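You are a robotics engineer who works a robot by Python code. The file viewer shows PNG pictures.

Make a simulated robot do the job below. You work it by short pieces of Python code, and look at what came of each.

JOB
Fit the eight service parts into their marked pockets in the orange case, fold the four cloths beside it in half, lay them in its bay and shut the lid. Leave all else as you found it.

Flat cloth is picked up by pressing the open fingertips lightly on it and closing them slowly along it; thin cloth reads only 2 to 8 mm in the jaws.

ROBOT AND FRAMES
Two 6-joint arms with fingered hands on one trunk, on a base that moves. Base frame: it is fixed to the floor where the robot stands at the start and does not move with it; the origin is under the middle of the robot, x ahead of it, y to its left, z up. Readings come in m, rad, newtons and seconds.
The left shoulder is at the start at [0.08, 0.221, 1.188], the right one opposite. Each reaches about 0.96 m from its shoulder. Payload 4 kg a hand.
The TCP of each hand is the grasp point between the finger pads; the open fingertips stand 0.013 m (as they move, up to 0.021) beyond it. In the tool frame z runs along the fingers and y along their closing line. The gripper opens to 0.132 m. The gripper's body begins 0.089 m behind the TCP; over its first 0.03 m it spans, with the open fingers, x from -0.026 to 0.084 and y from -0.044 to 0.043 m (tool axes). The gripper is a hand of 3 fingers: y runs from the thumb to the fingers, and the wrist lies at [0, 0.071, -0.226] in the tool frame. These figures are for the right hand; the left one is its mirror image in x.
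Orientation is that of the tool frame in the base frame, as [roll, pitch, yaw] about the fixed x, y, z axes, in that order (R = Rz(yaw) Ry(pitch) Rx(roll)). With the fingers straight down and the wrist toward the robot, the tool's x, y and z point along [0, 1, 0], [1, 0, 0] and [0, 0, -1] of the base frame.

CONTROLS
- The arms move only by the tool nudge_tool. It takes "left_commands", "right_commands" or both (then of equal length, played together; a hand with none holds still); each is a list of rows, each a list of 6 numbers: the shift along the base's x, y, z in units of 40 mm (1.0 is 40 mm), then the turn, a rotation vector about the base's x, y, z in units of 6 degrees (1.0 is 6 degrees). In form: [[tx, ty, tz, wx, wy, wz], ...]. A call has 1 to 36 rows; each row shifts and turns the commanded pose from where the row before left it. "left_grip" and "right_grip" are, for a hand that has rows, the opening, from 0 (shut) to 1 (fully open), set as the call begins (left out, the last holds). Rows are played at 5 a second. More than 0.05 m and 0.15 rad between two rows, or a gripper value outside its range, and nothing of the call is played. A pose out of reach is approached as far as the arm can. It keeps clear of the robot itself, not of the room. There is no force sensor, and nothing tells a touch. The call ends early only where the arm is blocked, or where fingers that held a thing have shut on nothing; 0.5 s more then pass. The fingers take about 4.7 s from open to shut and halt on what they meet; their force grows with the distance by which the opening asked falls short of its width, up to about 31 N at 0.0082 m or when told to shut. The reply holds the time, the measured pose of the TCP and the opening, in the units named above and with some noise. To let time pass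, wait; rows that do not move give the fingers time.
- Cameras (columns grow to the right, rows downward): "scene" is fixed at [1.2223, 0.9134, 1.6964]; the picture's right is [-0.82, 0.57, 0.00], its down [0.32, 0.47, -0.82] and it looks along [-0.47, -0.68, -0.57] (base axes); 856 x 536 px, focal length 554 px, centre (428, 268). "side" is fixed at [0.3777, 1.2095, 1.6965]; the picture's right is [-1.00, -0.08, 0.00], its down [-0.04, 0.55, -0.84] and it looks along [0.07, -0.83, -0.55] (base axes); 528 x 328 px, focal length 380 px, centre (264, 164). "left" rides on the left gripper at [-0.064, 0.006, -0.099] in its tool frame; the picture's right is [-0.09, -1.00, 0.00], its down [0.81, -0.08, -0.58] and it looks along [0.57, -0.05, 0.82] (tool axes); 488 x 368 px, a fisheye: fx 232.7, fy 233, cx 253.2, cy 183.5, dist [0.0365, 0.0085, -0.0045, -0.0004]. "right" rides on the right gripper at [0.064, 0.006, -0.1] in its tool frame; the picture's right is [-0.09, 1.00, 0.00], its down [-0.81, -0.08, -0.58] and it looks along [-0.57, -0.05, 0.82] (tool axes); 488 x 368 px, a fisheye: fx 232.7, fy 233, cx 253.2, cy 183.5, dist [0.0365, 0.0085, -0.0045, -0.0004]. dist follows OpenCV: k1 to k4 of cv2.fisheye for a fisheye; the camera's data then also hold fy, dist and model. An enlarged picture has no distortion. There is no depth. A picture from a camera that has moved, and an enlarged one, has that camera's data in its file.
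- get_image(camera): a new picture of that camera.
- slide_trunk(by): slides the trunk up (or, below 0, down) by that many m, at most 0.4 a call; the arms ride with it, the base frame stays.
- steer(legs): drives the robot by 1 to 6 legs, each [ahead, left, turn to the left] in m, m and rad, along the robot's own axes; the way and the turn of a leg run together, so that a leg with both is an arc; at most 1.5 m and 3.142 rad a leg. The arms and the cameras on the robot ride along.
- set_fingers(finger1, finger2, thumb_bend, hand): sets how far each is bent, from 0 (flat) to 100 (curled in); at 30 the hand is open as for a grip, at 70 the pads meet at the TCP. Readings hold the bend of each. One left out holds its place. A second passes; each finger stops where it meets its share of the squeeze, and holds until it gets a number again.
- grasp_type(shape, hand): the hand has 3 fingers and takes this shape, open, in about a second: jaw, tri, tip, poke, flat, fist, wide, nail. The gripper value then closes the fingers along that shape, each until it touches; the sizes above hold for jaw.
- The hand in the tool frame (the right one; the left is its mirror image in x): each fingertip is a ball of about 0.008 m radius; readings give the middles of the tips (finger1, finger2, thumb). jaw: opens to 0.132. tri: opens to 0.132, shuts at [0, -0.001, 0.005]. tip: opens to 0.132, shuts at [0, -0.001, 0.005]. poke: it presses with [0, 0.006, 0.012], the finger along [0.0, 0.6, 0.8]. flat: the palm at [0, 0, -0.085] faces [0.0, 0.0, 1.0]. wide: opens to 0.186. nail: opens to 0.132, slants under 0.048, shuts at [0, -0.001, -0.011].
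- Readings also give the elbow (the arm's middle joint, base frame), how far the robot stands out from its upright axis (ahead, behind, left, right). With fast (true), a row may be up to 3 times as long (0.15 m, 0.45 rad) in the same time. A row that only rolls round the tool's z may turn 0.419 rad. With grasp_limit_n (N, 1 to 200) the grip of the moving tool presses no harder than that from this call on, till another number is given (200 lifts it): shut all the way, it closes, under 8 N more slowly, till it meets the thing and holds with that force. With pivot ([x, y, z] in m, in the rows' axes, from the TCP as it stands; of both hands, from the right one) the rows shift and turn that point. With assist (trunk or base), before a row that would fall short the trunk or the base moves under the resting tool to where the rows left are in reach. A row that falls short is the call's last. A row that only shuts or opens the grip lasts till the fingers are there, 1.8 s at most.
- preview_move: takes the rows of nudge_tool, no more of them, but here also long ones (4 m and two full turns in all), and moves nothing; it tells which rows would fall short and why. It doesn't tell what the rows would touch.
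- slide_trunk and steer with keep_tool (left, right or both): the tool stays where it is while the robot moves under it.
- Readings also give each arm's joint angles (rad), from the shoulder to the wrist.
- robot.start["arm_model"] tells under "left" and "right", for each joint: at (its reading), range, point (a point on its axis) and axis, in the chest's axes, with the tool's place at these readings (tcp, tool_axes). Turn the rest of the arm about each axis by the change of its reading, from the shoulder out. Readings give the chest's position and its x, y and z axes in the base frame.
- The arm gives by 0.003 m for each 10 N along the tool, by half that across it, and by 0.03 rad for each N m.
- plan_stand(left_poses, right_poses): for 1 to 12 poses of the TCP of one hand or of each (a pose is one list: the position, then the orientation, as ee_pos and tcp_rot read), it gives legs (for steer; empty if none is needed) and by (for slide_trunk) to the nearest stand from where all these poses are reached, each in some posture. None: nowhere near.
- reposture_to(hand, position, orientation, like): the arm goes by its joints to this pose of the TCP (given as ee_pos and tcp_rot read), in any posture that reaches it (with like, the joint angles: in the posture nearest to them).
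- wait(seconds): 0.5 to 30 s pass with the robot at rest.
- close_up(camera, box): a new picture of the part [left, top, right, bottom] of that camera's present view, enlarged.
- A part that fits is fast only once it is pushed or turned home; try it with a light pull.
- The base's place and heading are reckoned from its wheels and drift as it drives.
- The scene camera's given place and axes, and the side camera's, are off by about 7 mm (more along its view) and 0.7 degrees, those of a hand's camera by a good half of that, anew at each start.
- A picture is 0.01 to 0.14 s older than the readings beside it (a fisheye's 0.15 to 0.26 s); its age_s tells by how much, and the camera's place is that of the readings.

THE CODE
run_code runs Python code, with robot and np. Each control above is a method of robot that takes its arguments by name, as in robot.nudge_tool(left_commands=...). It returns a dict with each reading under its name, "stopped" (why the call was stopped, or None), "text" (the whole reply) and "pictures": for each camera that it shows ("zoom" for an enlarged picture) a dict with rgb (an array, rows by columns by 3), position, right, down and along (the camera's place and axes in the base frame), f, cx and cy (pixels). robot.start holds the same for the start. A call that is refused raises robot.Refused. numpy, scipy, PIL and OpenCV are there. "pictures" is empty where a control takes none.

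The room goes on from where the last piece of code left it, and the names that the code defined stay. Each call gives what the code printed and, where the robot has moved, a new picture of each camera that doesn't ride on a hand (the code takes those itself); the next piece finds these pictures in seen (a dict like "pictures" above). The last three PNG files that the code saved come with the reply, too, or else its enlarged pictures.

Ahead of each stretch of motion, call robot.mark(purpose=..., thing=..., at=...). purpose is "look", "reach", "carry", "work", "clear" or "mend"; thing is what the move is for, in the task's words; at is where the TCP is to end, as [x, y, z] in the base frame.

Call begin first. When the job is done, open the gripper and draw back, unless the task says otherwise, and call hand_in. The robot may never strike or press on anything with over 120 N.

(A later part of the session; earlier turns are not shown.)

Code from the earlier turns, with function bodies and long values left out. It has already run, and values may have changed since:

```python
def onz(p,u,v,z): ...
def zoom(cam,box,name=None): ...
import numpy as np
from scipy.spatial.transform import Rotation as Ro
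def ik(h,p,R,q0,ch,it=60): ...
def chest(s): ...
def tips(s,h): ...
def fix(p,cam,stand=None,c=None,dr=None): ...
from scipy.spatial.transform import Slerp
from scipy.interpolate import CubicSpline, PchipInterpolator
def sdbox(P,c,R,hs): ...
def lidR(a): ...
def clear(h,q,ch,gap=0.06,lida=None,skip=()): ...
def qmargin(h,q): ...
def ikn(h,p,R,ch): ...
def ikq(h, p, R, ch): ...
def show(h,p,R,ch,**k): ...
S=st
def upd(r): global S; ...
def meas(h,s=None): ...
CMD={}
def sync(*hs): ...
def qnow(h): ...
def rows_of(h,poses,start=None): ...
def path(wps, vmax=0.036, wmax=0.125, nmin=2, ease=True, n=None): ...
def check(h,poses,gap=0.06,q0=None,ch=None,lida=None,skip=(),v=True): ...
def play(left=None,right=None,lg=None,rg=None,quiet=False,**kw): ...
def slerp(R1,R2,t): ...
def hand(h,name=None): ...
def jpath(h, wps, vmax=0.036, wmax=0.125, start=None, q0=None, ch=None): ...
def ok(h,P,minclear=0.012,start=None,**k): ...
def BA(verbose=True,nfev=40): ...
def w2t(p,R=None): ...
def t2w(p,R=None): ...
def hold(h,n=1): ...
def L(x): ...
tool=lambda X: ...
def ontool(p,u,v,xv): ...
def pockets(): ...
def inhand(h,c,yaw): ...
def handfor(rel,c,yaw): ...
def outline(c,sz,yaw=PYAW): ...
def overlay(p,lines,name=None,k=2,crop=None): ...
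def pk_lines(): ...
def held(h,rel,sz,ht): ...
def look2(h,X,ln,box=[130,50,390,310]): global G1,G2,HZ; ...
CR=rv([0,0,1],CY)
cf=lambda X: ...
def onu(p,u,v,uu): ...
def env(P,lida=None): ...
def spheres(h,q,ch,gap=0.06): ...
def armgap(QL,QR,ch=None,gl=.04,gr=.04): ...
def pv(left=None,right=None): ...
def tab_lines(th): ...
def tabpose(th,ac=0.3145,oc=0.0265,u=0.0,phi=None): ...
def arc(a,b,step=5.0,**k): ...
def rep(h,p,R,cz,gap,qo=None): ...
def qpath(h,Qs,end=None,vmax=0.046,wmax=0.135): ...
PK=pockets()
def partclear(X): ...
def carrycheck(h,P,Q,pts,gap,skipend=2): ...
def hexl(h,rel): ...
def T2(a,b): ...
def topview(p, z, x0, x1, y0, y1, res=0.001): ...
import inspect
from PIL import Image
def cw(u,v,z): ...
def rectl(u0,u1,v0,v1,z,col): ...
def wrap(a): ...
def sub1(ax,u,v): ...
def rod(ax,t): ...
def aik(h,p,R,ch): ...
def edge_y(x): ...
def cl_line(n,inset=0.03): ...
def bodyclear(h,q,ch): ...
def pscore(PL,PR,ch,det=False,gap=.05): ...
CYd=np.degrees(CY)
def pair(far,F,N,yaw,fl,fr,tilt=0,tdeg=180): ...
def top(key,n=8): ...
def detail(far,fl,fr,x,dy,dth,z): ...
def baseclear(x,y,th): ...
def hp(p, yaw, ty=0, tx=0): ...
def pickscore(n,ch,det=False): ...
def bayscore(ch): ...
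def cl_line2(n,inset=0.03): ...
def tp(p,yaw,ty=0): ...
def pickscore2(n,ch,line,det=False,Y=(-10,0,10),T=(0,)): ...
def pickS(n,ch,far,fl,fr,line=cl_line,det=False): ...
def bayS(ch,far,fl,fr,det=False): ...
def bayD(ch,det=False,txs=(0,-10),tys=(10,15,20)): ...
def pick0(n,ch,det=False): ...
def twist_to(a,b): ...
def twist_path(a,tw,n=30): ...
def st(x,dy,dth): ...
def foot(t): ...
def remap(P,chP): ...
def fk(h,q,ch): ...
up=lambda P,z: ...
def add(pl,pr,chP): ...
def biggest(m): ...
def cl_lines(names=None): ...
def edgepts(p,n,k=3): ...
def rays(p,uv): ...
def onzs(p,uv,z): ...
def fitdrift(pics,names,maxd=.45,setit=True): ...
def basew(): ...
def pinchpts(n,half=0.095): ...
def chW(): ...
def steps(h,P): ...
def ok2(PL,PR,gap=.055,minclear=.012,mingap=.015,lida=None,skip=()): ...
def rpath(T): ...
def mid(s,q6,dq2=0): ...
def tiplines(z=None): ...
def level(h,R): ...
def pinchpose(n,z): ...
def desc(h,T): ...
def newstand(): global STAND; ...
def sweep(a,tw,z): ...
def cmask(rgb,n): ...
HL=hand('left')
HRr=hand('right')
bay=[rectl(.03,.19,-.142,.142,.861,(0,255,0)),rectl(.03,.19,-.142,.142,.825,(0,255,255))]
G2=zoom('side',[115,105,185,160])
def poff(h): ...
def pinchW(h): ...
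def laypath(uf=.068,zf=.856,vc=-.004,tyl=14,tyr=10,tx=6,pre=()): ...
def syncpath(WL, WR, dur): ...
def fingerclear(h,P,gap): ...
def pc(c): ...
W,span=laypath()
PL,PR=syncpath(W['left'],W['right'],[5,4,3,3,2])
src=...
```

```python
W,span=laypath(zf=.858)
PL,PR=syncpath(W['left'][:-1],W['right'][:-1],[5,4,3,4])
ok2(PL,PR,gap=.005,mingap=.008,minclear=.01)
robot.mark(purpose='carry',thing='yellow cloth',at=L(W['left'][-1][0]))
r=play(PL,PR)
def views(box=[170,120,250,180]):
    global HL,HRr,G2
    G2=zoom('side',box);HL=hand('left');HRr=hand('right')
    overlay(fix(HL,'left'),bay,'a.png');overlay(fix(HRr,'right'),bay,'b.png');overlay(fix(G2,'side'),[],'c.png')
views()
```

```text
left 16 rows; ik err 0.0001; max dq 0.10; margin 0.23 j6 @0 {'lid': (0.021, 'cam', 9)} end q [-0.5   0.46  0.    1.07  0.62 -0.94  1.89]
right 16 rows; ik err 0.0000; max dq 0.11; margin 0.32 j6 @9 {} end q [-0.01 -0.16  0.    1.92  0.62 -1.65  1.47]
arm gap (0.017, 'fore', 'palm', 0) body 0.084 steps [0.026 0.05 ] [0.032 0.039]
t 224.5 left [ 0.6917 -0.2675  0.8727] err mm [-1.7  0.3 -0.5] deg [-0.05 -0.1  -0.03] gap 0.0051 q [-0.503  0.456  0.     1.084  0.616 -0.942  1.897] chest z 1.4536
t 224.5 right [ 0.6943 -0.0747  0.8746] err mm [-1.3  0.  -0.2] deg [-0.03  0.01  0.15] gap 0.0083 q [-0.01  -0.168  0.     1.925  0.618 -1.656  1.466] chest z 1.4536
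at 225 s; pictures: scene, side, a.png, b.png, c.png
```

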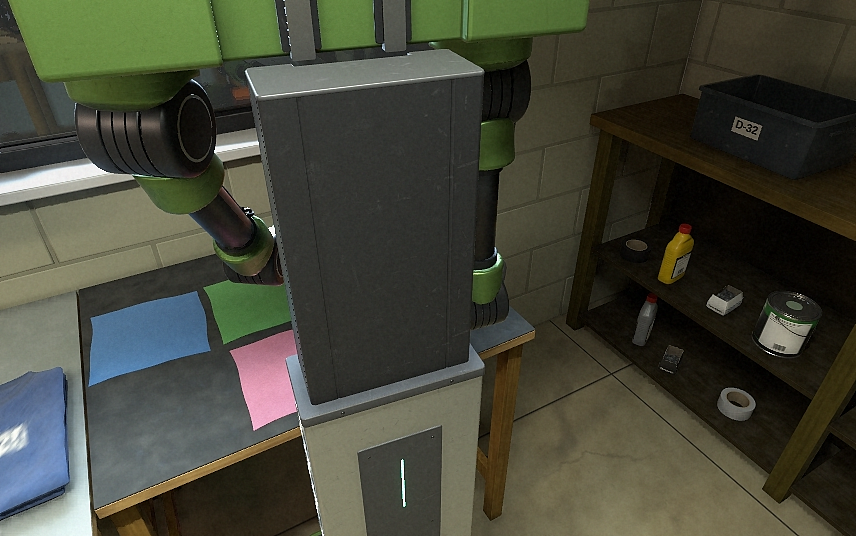

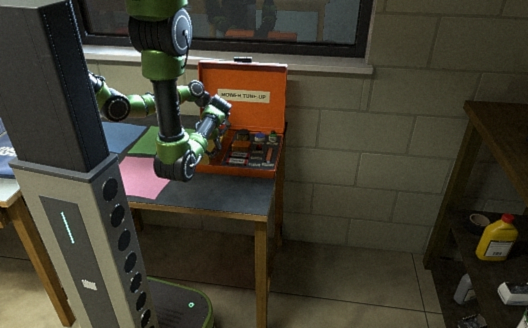

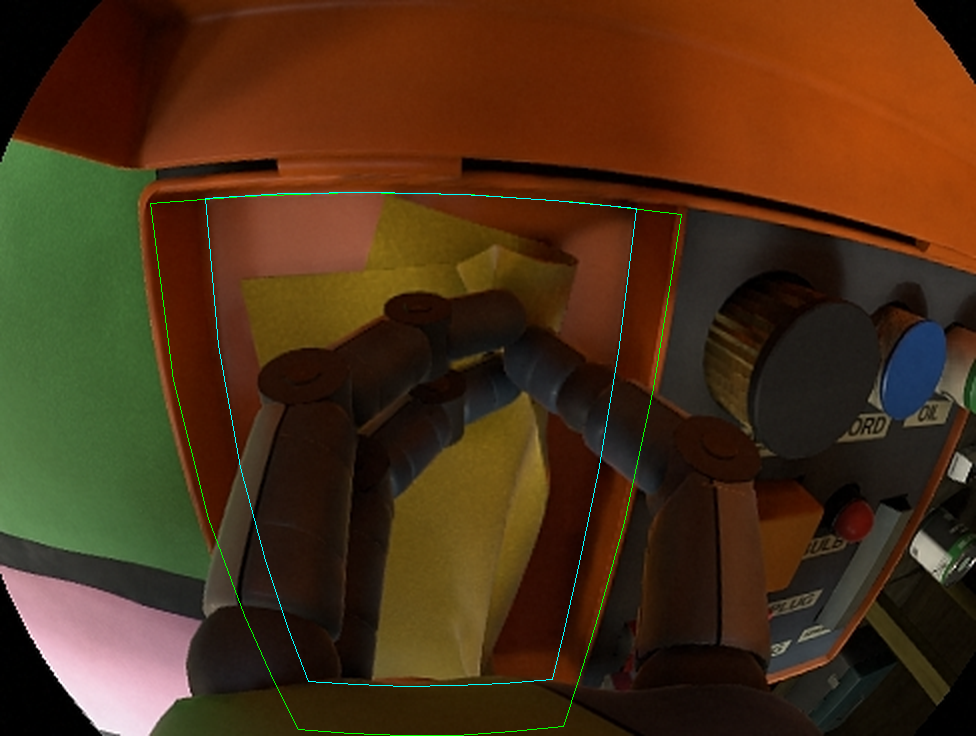

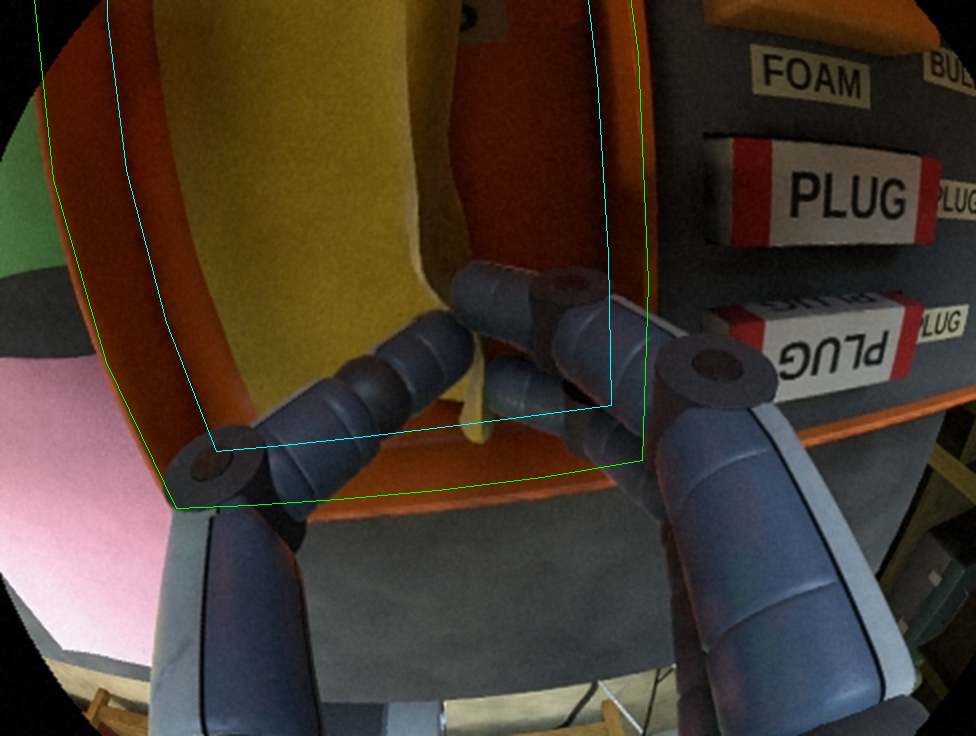

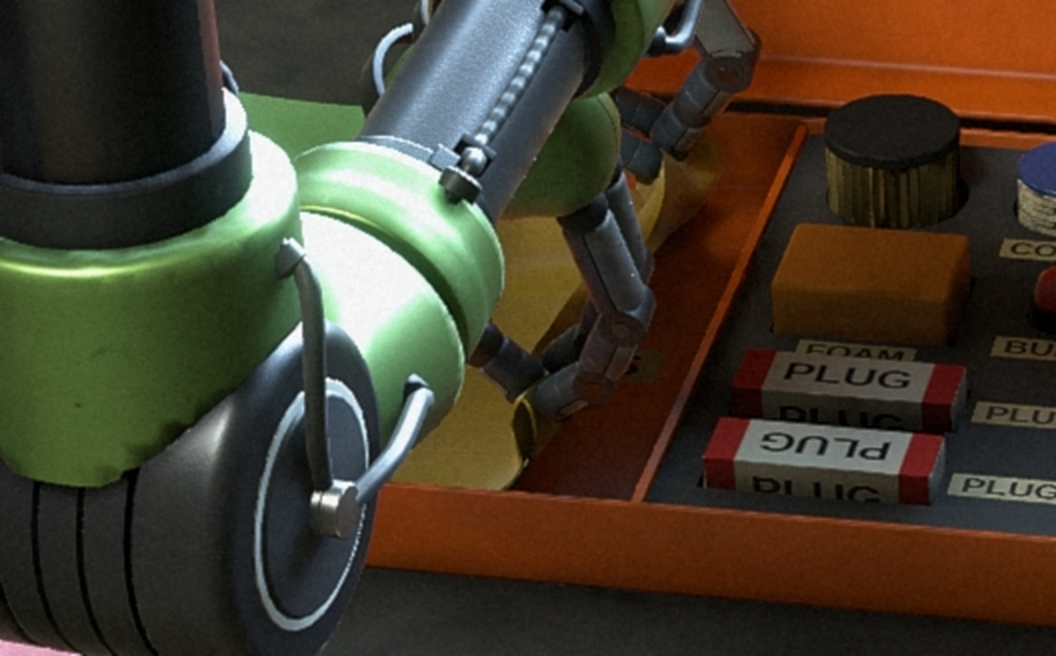

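```python
HL=hand('left');HRr=hand('right');hl=fix(HL,'left');hr=fix(HRr,'right')
for uv in((243,281),(388,196),(368,268),(460,265),(577,262),(497,246)): print(uv,np.round(cf(onz(hl,uv[0]/2,uv[1]/2,.828)),3),np.round(cf(onz(hl,uv[0]/2,uv[1]/2,.86)),3))
for uv in((255,415),(185,250),(155,20),(455,150),(440,400)): print(uv,np.round(cf(onz(hr,uv[0]/2,uv[1]/2,.828)),3))
def bright(p,name,g=.6): Image.fromarray((255*(p['rgb']/255.)**g).astype('uint8')).resize((p['rgb'].shape[1]*2,p['rgb'].shape[0]*2),Image.LANCZOS).save(name)
bright(zoom('left',[100,60,340,240]),'a.png');bright(zoom('left',[150,170,350,360]),'b.png');bright(zoom('side',[200,130,236,170]),'c.png')
for h in('left','right'): print(h,[L(cf(t2w(t))) for t in tips(S,h)])
```

```text
(243, 281) [ 0.175 -0.112  0.828] [ 0.16  -0.118  0.86 ]
(388, 196) [ 0.12  -0.141  0.828] [ 0.116 -0.141  0.86 ]
(368, 268) [ 0.127 -0.116  0.828] [ 0.122 -0.121  0.86 ]
(460, 265) [ 0.094 -0.118  0.828] [ 0.095 -0.122  0.86 ]
(577, 262) [ 0.052 -0.121  0.828] [ 0.061 -0.125  0.86 ]
(497, 246) [ 0.082 -0.125  0.828] [ 0.085 -0.128  0.86 ]
(255, 415) [0.164 0.126 0.828]
(185, 250) [0.171 0.061 0.828]
(155, 20) [ 0.168 -0.018  0.828]
(455, 150) [0.076 0.047 0.828]
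(440, 400) [0.093 0.129 0.828]
left [[0.0865, -0.1114, 0.8747], [0.0829, -0.0891, 0.8655], [0.0747, -0.1002, 0.8726]]
right [[0.0745, 0.0812, 0.873], [0.0688, 0.1047, 0.8715], [0.0858, 0.0919, 0.8713]]
at 226 s; pictures: a.png, b.png, c.png
```

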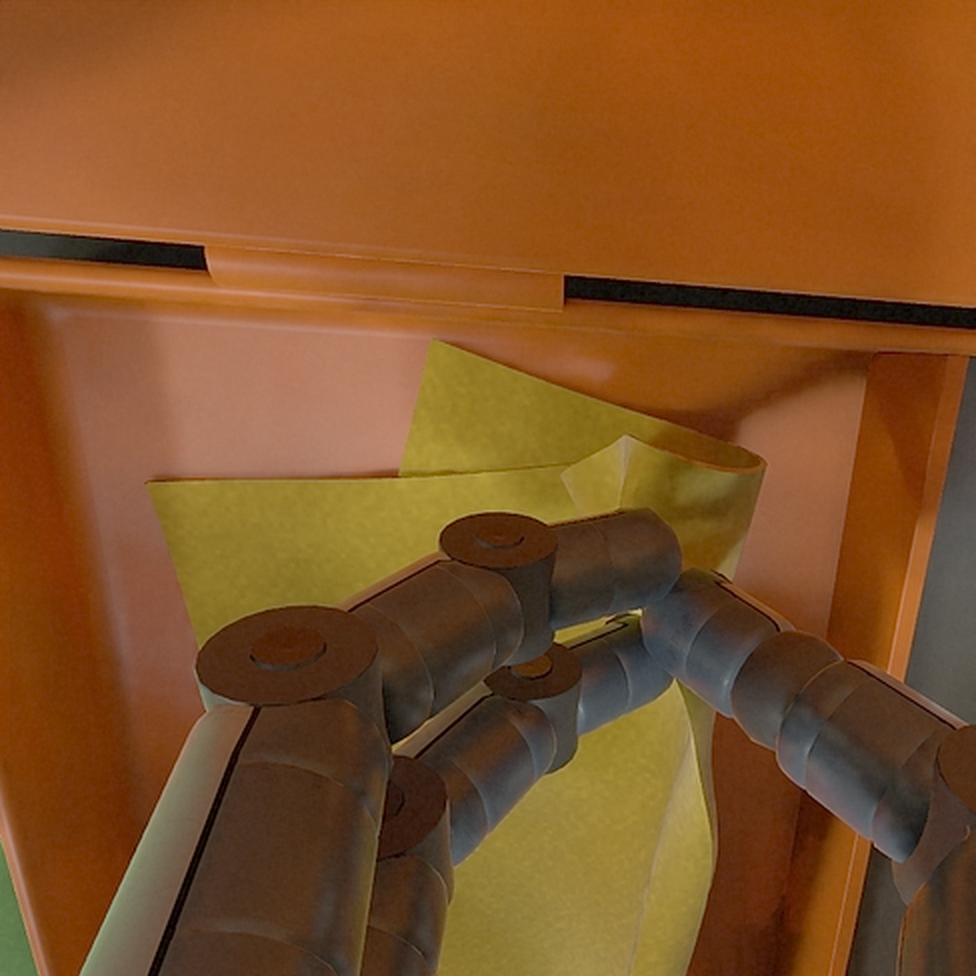

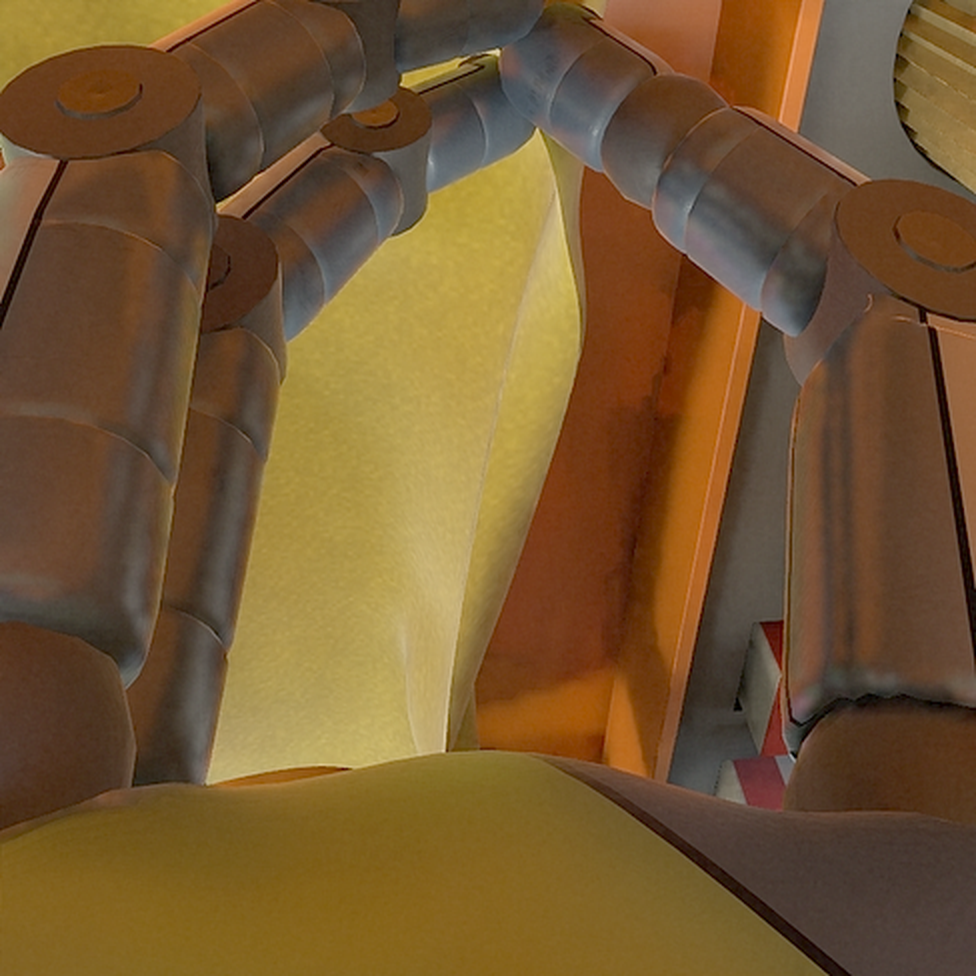

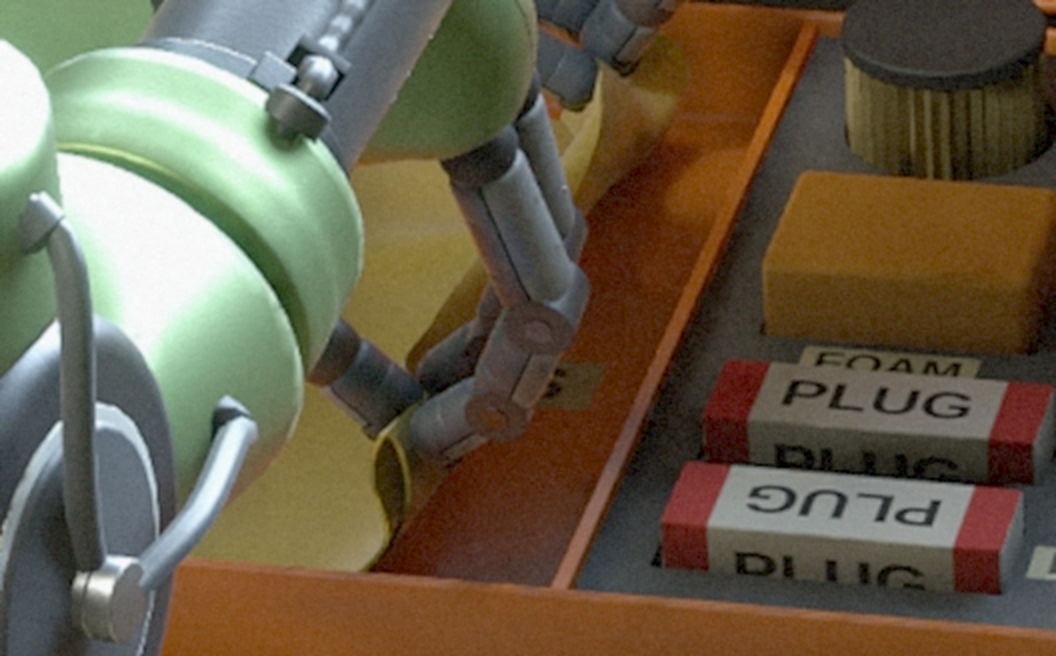

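```python
def wp(K,vc,tyl,tyr,span):
    out={}
    for h,sg,yaw,ty in(('left',-1,CYd,tyl),('right',1,CYd+180,tyr)):
        W=[CMD[h]]
        for u,z,tx in K:
            X,R=hp(cw(u,vc+sg*span/2,z),yaw,ty,tx);W.append(w2t(X-R@poff(h),R))
        out[h]=W
    return out
span=.193
W=wp([(.125,.922,3),(.18,.95,0),(.2,.947,0)],.002,10,6,span)
PL,PR=syncpath(W['left'],W['right'],[4,3,3])
ok2(PL,PR,gap=.005,mingap=.008,minclear=.01)
robot.mark(purpose='mend',thing='yellow cloth',at=L(W['left'][-1][0]))
r=play(PL+PL[-1:]*2,PR+PR[-1:]*2)
def views(box=[170,120,250,180],g=.65):
    global HL,HRr,G2
    G2=zoom('side',box);HL=hand('left');HRr=hand('right')
    for p,cam,n,ln in((HL,'left','a.png',bay),(HRr,'right','b.png',bay),(G2,'side','c.png',[])):
        q=fix(p,cam);q['rgb']=(255*(p['rgb']/255.)**g).astype('uint8');overlay(q,ln,n)
views([160,110,240,180])
```

```text
left 10 rows; ik err 0.0001; max dq 0.08; margin 0.62 j6 @9 {'lid': (0.022, 'cam', 4)} end q [-0.33  0.33  0.    1.52  0.55 -1.39  2.01]
right 10 rows; ik err 0.0001; max dq 0.07; margin 0.24 j6 @3 {} end q [-0.31 -0.09  0.    2.06  0.67 -1.69  1.88]
arm gap (0.05, 'palm', 'cam', 9) body 0.086 steps [0.024 0.021] [0.024 0.021]
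t 228.5 left [ 0.8109 -0.2721  0.949 ] err mm [-1.   0.1  0.2] deg [-0.08  0.03 -0.24] gap 0.0051 q [-0.335  0.325  0.     1.539  0.545 -1.388  2.014] chest z 1.4536
t 228.5 right [ 0.8142 -0.0796  0.9487] err mm [-1.2 -0.2 -0.3] deg [-0.01  0.09  0.08] gap 0.0083 q [-0.309 -0.099  0.     2.068  0.675 -1.696  1.878] chest z 1.4536
at 229 s; pictures: scene, side, a.png, b.png, c.png
```

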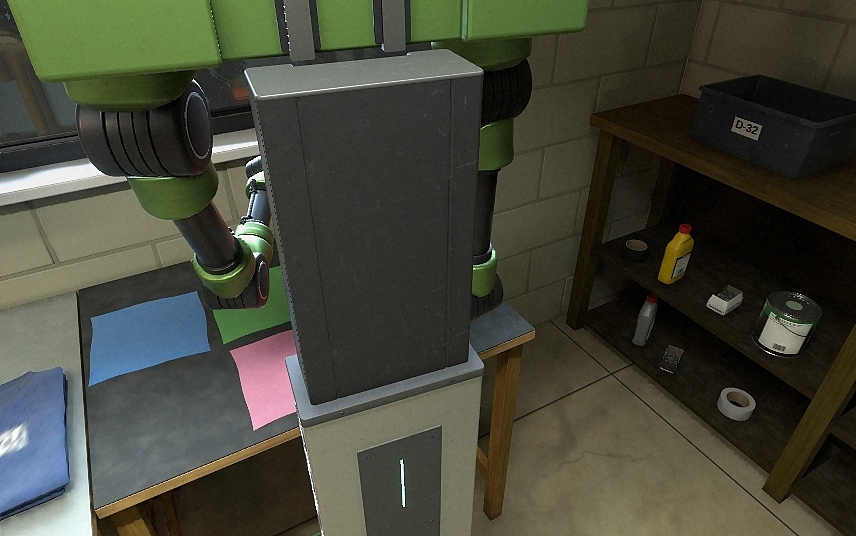

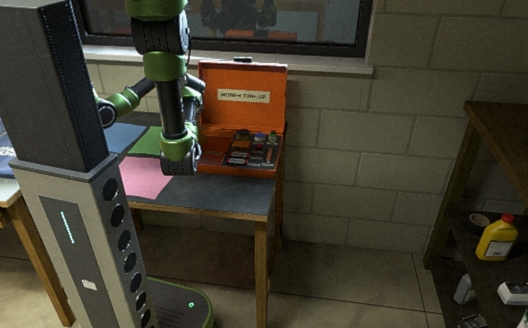

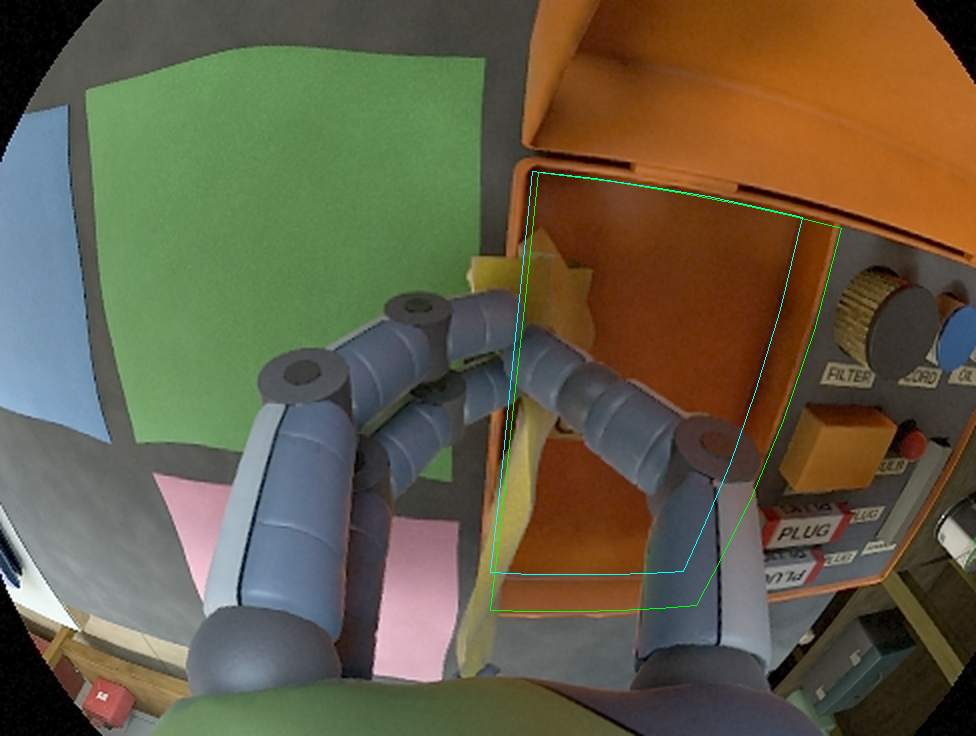

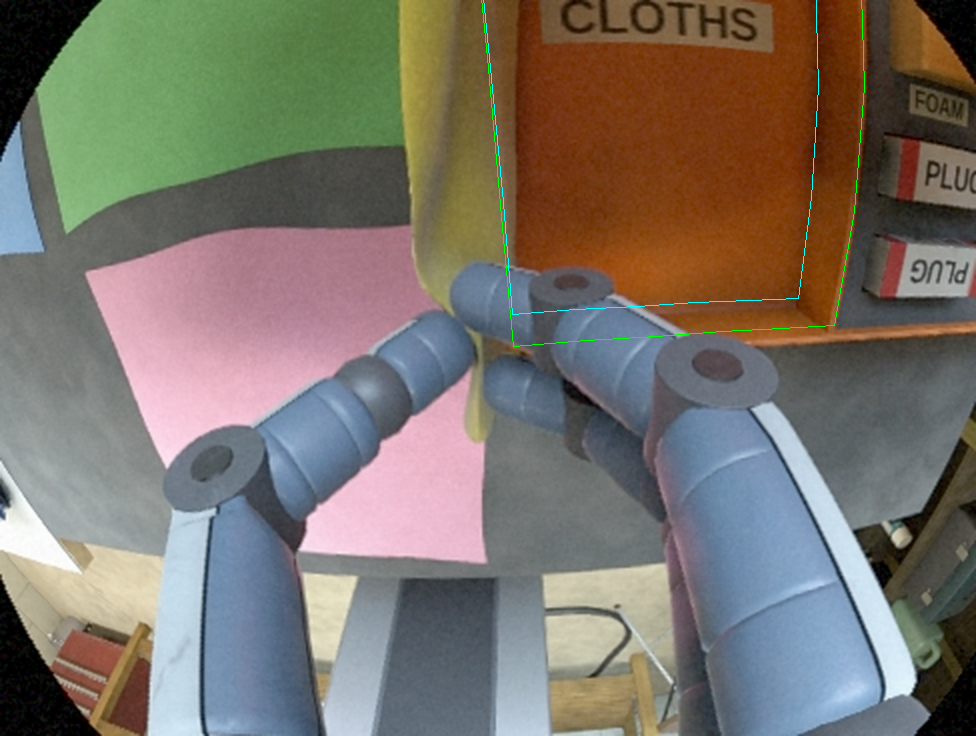

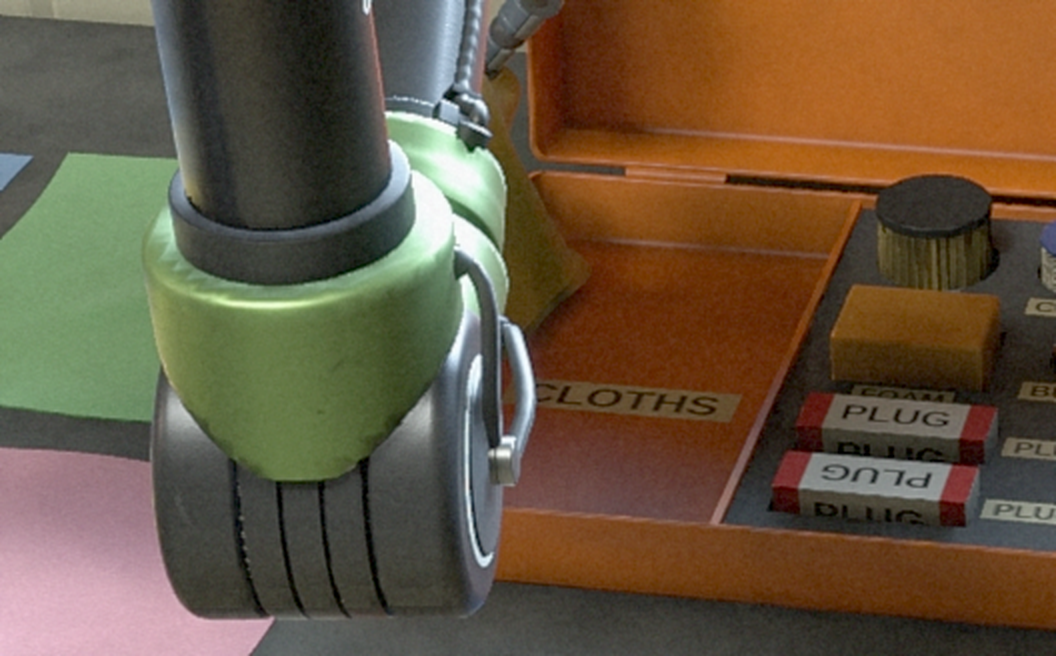

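```python
Z1=zoom('left',[215,95,325,205]);bright(Z1,'a.png',.6);Z2=zoom('side',[188,112,216,150]);bright(Z2,'b.png',.5)
hl=fix(HL,'left')
for uv in((541,230),(593,270),(594,335),(470,258),(520,245)): print(uv,[np.round(cf(onz(hl,uv[0]/2,uv[1]/2,z)),3) for z in(.83,.87,.93)])
```

```text
(541, 230) [array([ 0.183, -0.113,  0.83 ]), array([ 0.187, -0.119,  0.87 ]), array([ 0.194, -0.127,  0.93 ])]
(593, 270) [array([ 0.154, -0.095,  0.83 ]), array([ 0.163, -0.104,  0.87 ]), array([ 0.177, -0.116,  0.93 ])]
(594, 335) [array([ 0.148, -0.059,  0.83 ]), array([ 0.158, -0.074,  0.87 ]), array([ 0.173, -0.095,  0.93 ])]
(470, 258) [array([ 0.218, -0.096,  0.83 ]), array([ 0.216, -0.104,  0.87 ]), array([ 0.214, -0.116,  0.93 ])]
(520, 245) [array([ 0.193, -0.105,  0.83 ]), array([ 0.196, -0.111,  0.87 ]), array([ 0.199, -0.122,  0.93 ])]
at 232 s; pictures: a.png, b.png
```

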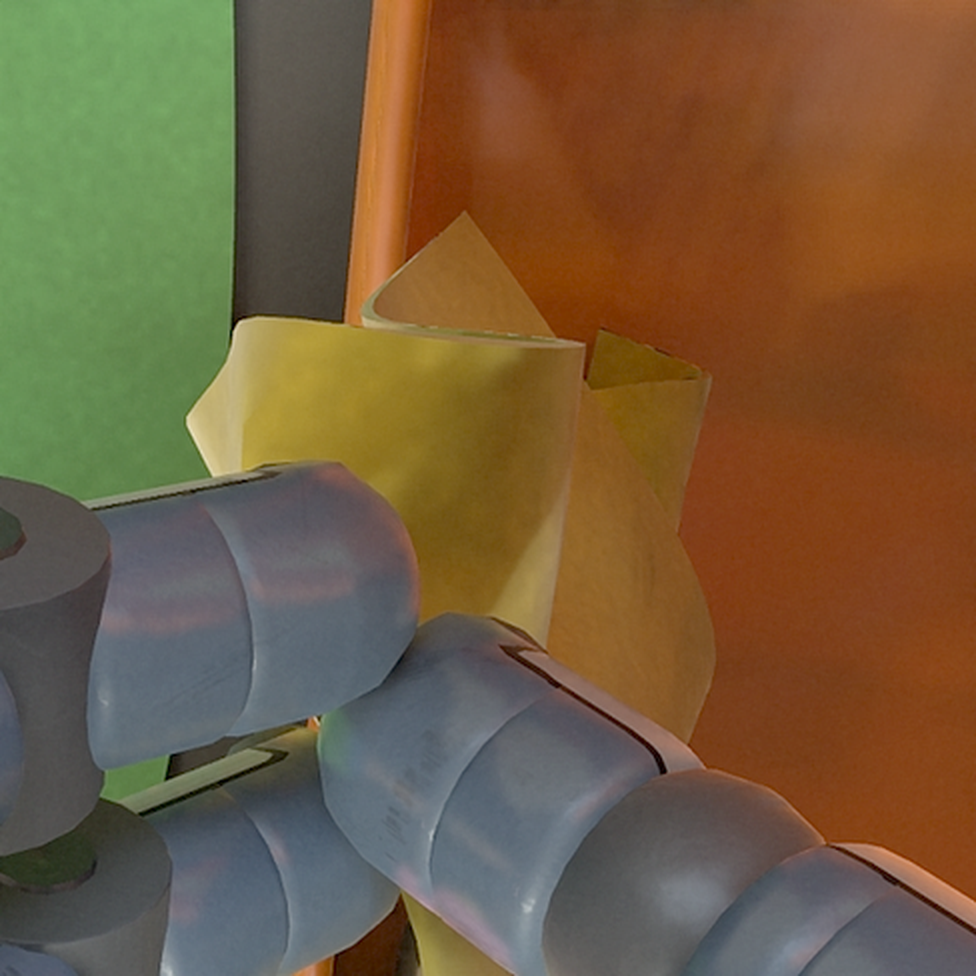

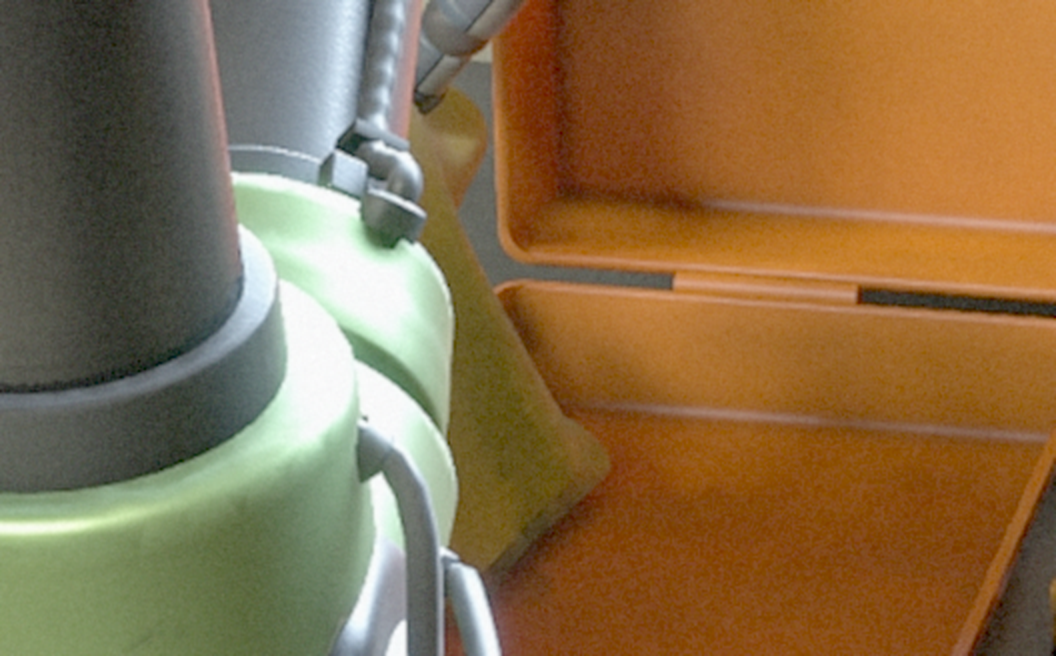

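```python
W=wp([(.172,.936,0),(.132,.914,1),(.108,.895,3),(.087,.876,5),(.072,.861,6)],-.001,10,6,span+.002)
PL,PR=syncpath(W['left'],W['right'],[3,3,2,2,3])
ok2(PL,PR,gap=.005,mingap=.008,minclear=.01)
for h,P in(('left',PL),('right',PR)): print(h,fingerclear(h,P,.005))
robot.mark(purpose='carry',thing='yellow cloth',at=L(W['left'][-1][0]))
r=play(PL+PL[-1:],PR+PR[-1:])
views([185,125,245,175])
```

```text
left 13 rows; ik err 0.0001; max dq 0.06; margin 0.63 j6 @0 {'lid': (0.015, 'cam', 4)} end q [-0.49  0.52  0.    0.95  0.68 -0.94  1.88]
right 13 rows; ik err 0.0000; max dq 0.04; margin 0.27 j6 @5 {} end q [ 0.   -0.13  0.    1.86  0.61 -1.7   1.48]
arm gap (0.05, 'palm', 'cam', 0) body 0.091 steps [0.016 0.017] [0.016 0.017]
left (0.02, 'divider', 12)
right (0.0093, 'divider', 12)
t 238.3 left [ 0.6827 -0.2649  0.8622] err mm [-1.5  0.3 -0.1] deg [ 0.12 -0.24  0.1 ] gap 0.0051 q [-0.499  0.517  0.     0.962  0.667 -0.942  1.892] chest z 1.4536
t 238.3 right [ 0.6867 -0.0705  0.8636] err mm [-1.3 -0.2 -0.3] deg [-0.1  -0.28  0.12] gap 0.0083 q [ 0.009 -0.136  0.     1.869  0.613 -1.703  1.475] chest z 1.4536
at 238 s; pictures: scene, side, a.png, b.png, c.png
```

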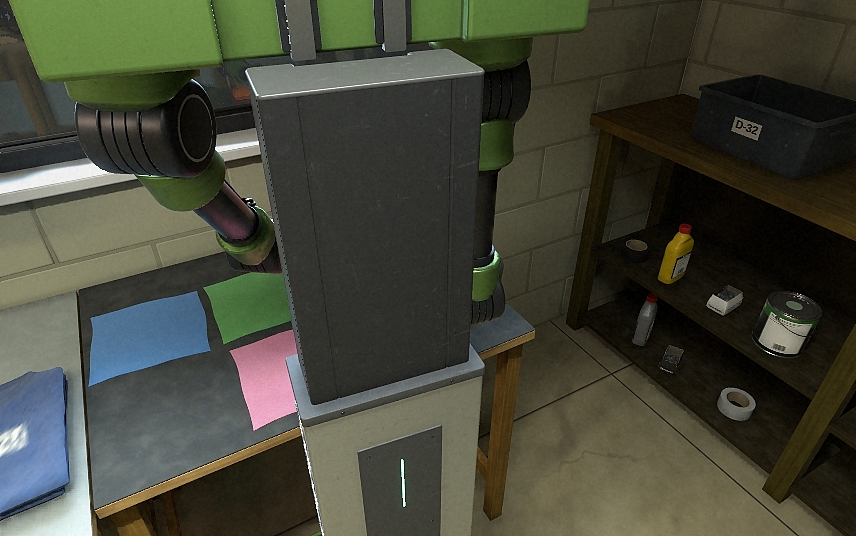

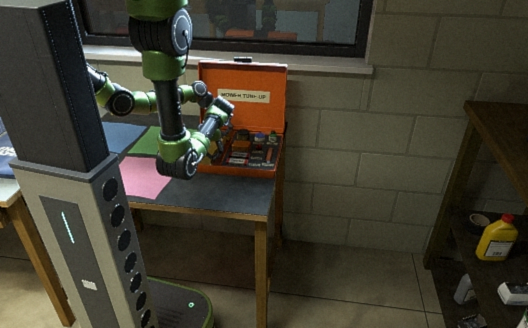

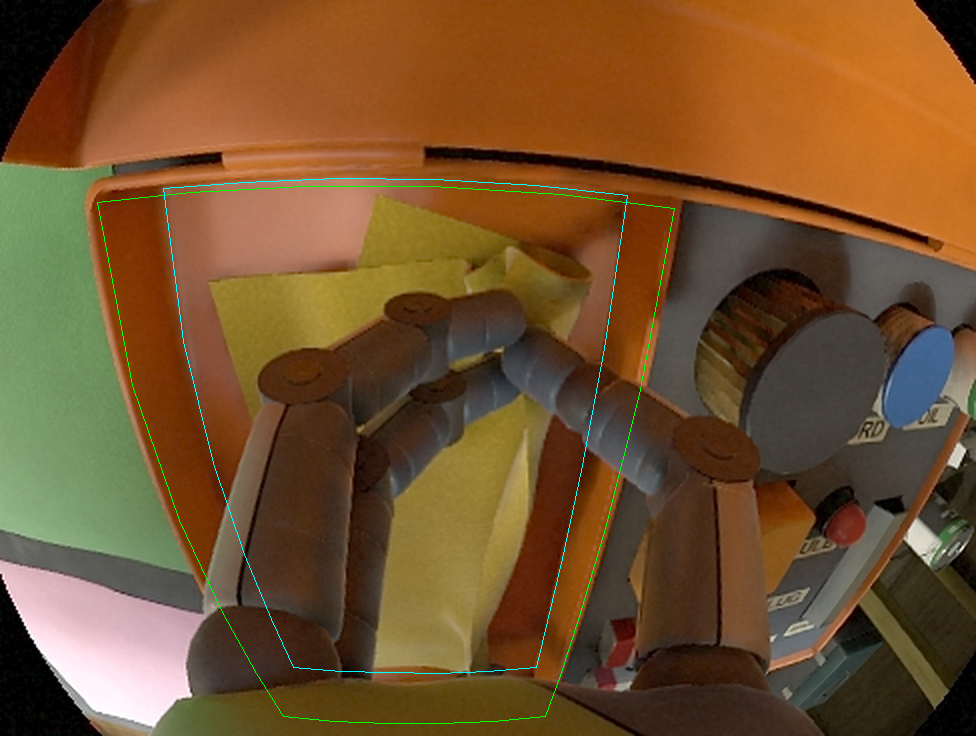

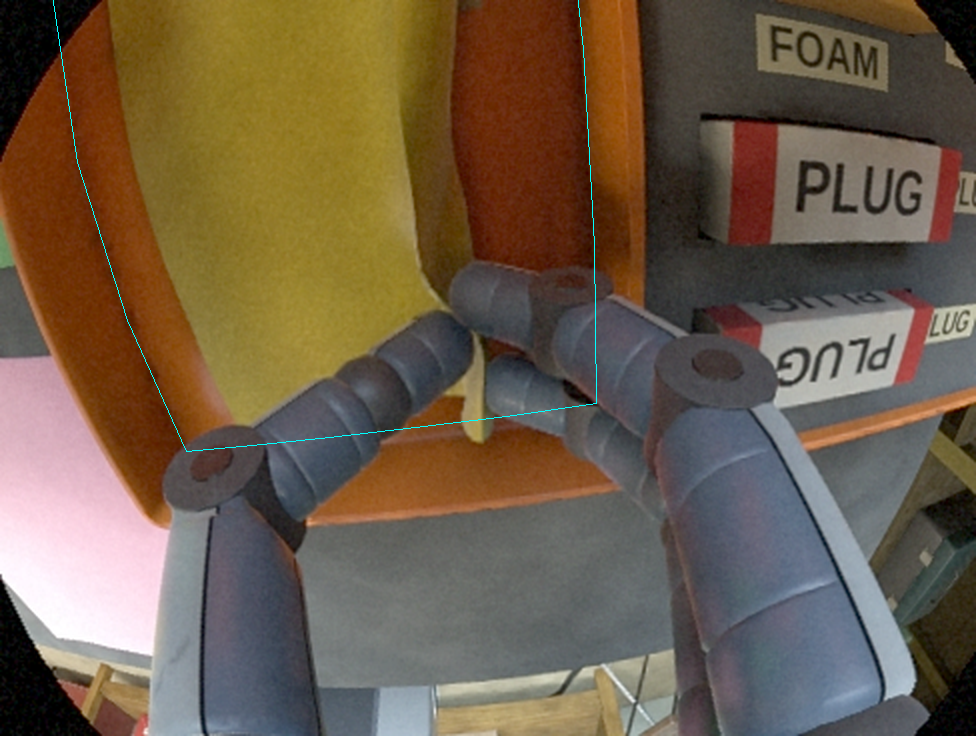

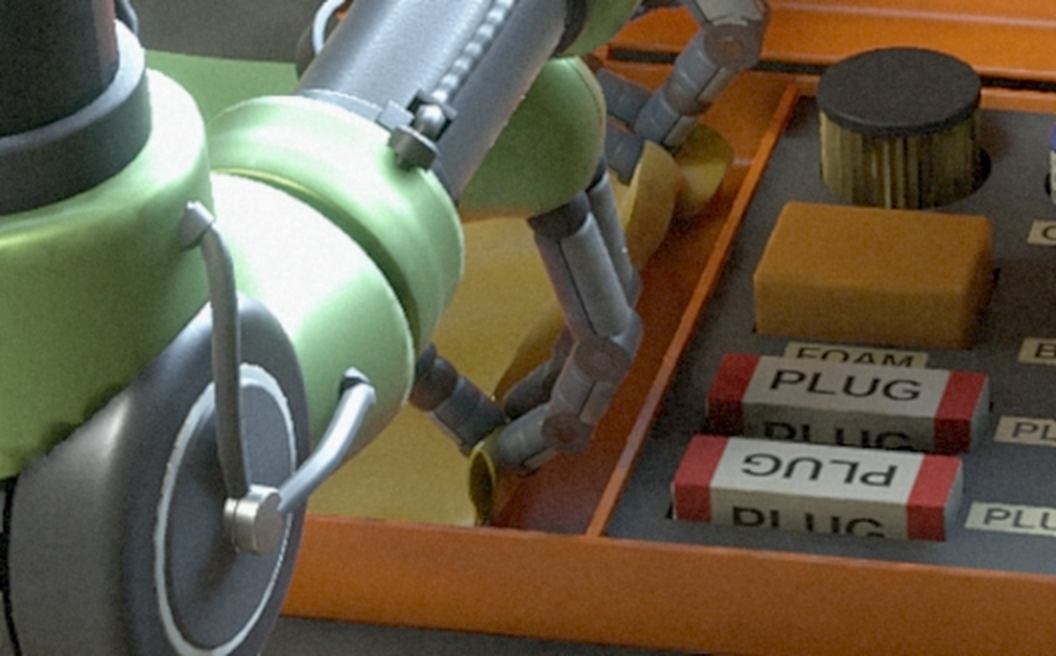

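```python
dn=lambda h,d:(CMD[h][0]+d,CMD[h][1])
PL=[dn('left',[0,0,-.004])]+[dn('left',[0,0,-.007])]*4;PR=[dn('right',[0,0,-.002])]+[dn('right',[0,0,-.004])]*4
for h,P in(('left',PL),('right',PR)): print(h,fingerclear(h,P,.024))
UL=[dn('left',np.array([.012*s*s,.012*s,.075*s-.007])) for s in(.1,.3,.55,.8,.95,1,1,1)];UR=[dn('right',np.array([.012*s*s,.012*s,.075*s-.004])) for s in(.1,.3,.55,.8,.95,1,1,1)]
ok2(PL+UL,PR+UR,gap=.025,mingap=.008,minclear=.01)
robot.mark(purpose='clear',thing='yellow cloth',at=L(UL[-1][0]))
r=play(PL,PR,lg=.19,rg=.19)
r=play(UL,UR)
views([185,125,245,175])
```

```text
left (0.0108, 'divider', 1)
right (0.005, 'divider', 0)
left 13 rows; ik err 0.0000; max dq 0.09; margin 0.87 j6 @10 {'lid': (0.032, 'fing', 1)} end q [-0.49  0.44  0.    1.27  0.59 -1.14  2.04]
right 13 rows; ik err 0.0001; max dq 0.06; margin 0.15 j6 @10 {} end q [-0.03 -0.14  0.    2.08  0.63 -1.85  1.63]
arm gap (0.052, 'palm', 'cam', 0) body 0.089 steps [0.019 0.   ] [0.019 0.   ]
t 239.7 left [ 0.6834 -0.2654  0.8551] err mm [-0.8 -0.2 -0.2] deg [ 0.13 -0.13  0.19] gap 0.0258 q [-0.499  0.524  0.     0.93   0.679 -0.922  1.871] chest z 1.4536
t 239.7 right [ 0.6868 -0.0701  0.86  ] err mm [-1.2  0.2  0.1] deg [-0.09 -0.17  0.22] gap 0.0253 q [ 0.009 -0.136  0.     1.859  0.611 -1.695  1.468] chest z 1.4536
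t 241.5 left [ 0.6949 -0.2531  0.9299] err mm [-1.3  0.1 -0.4] deg [ 0.13 -0.13  0.19] gap 0.026 q [-0.497  0.442  0.     1.281  0.585 -1.14   2.054] chest z 1.4536
t 241.5 right [ 0.6985 -0.0581  0.9341] err mm [-1.5  0.2 -0.8] deg [-0.1  -0.28  0.18] gap 0.0253 q [-0.019 -0.145  0.     2.086  0.635 -1.857  1.62 ] chest z 1.4536
at 242 s; pictures: scene, side, a.png, b.png, c.png
```

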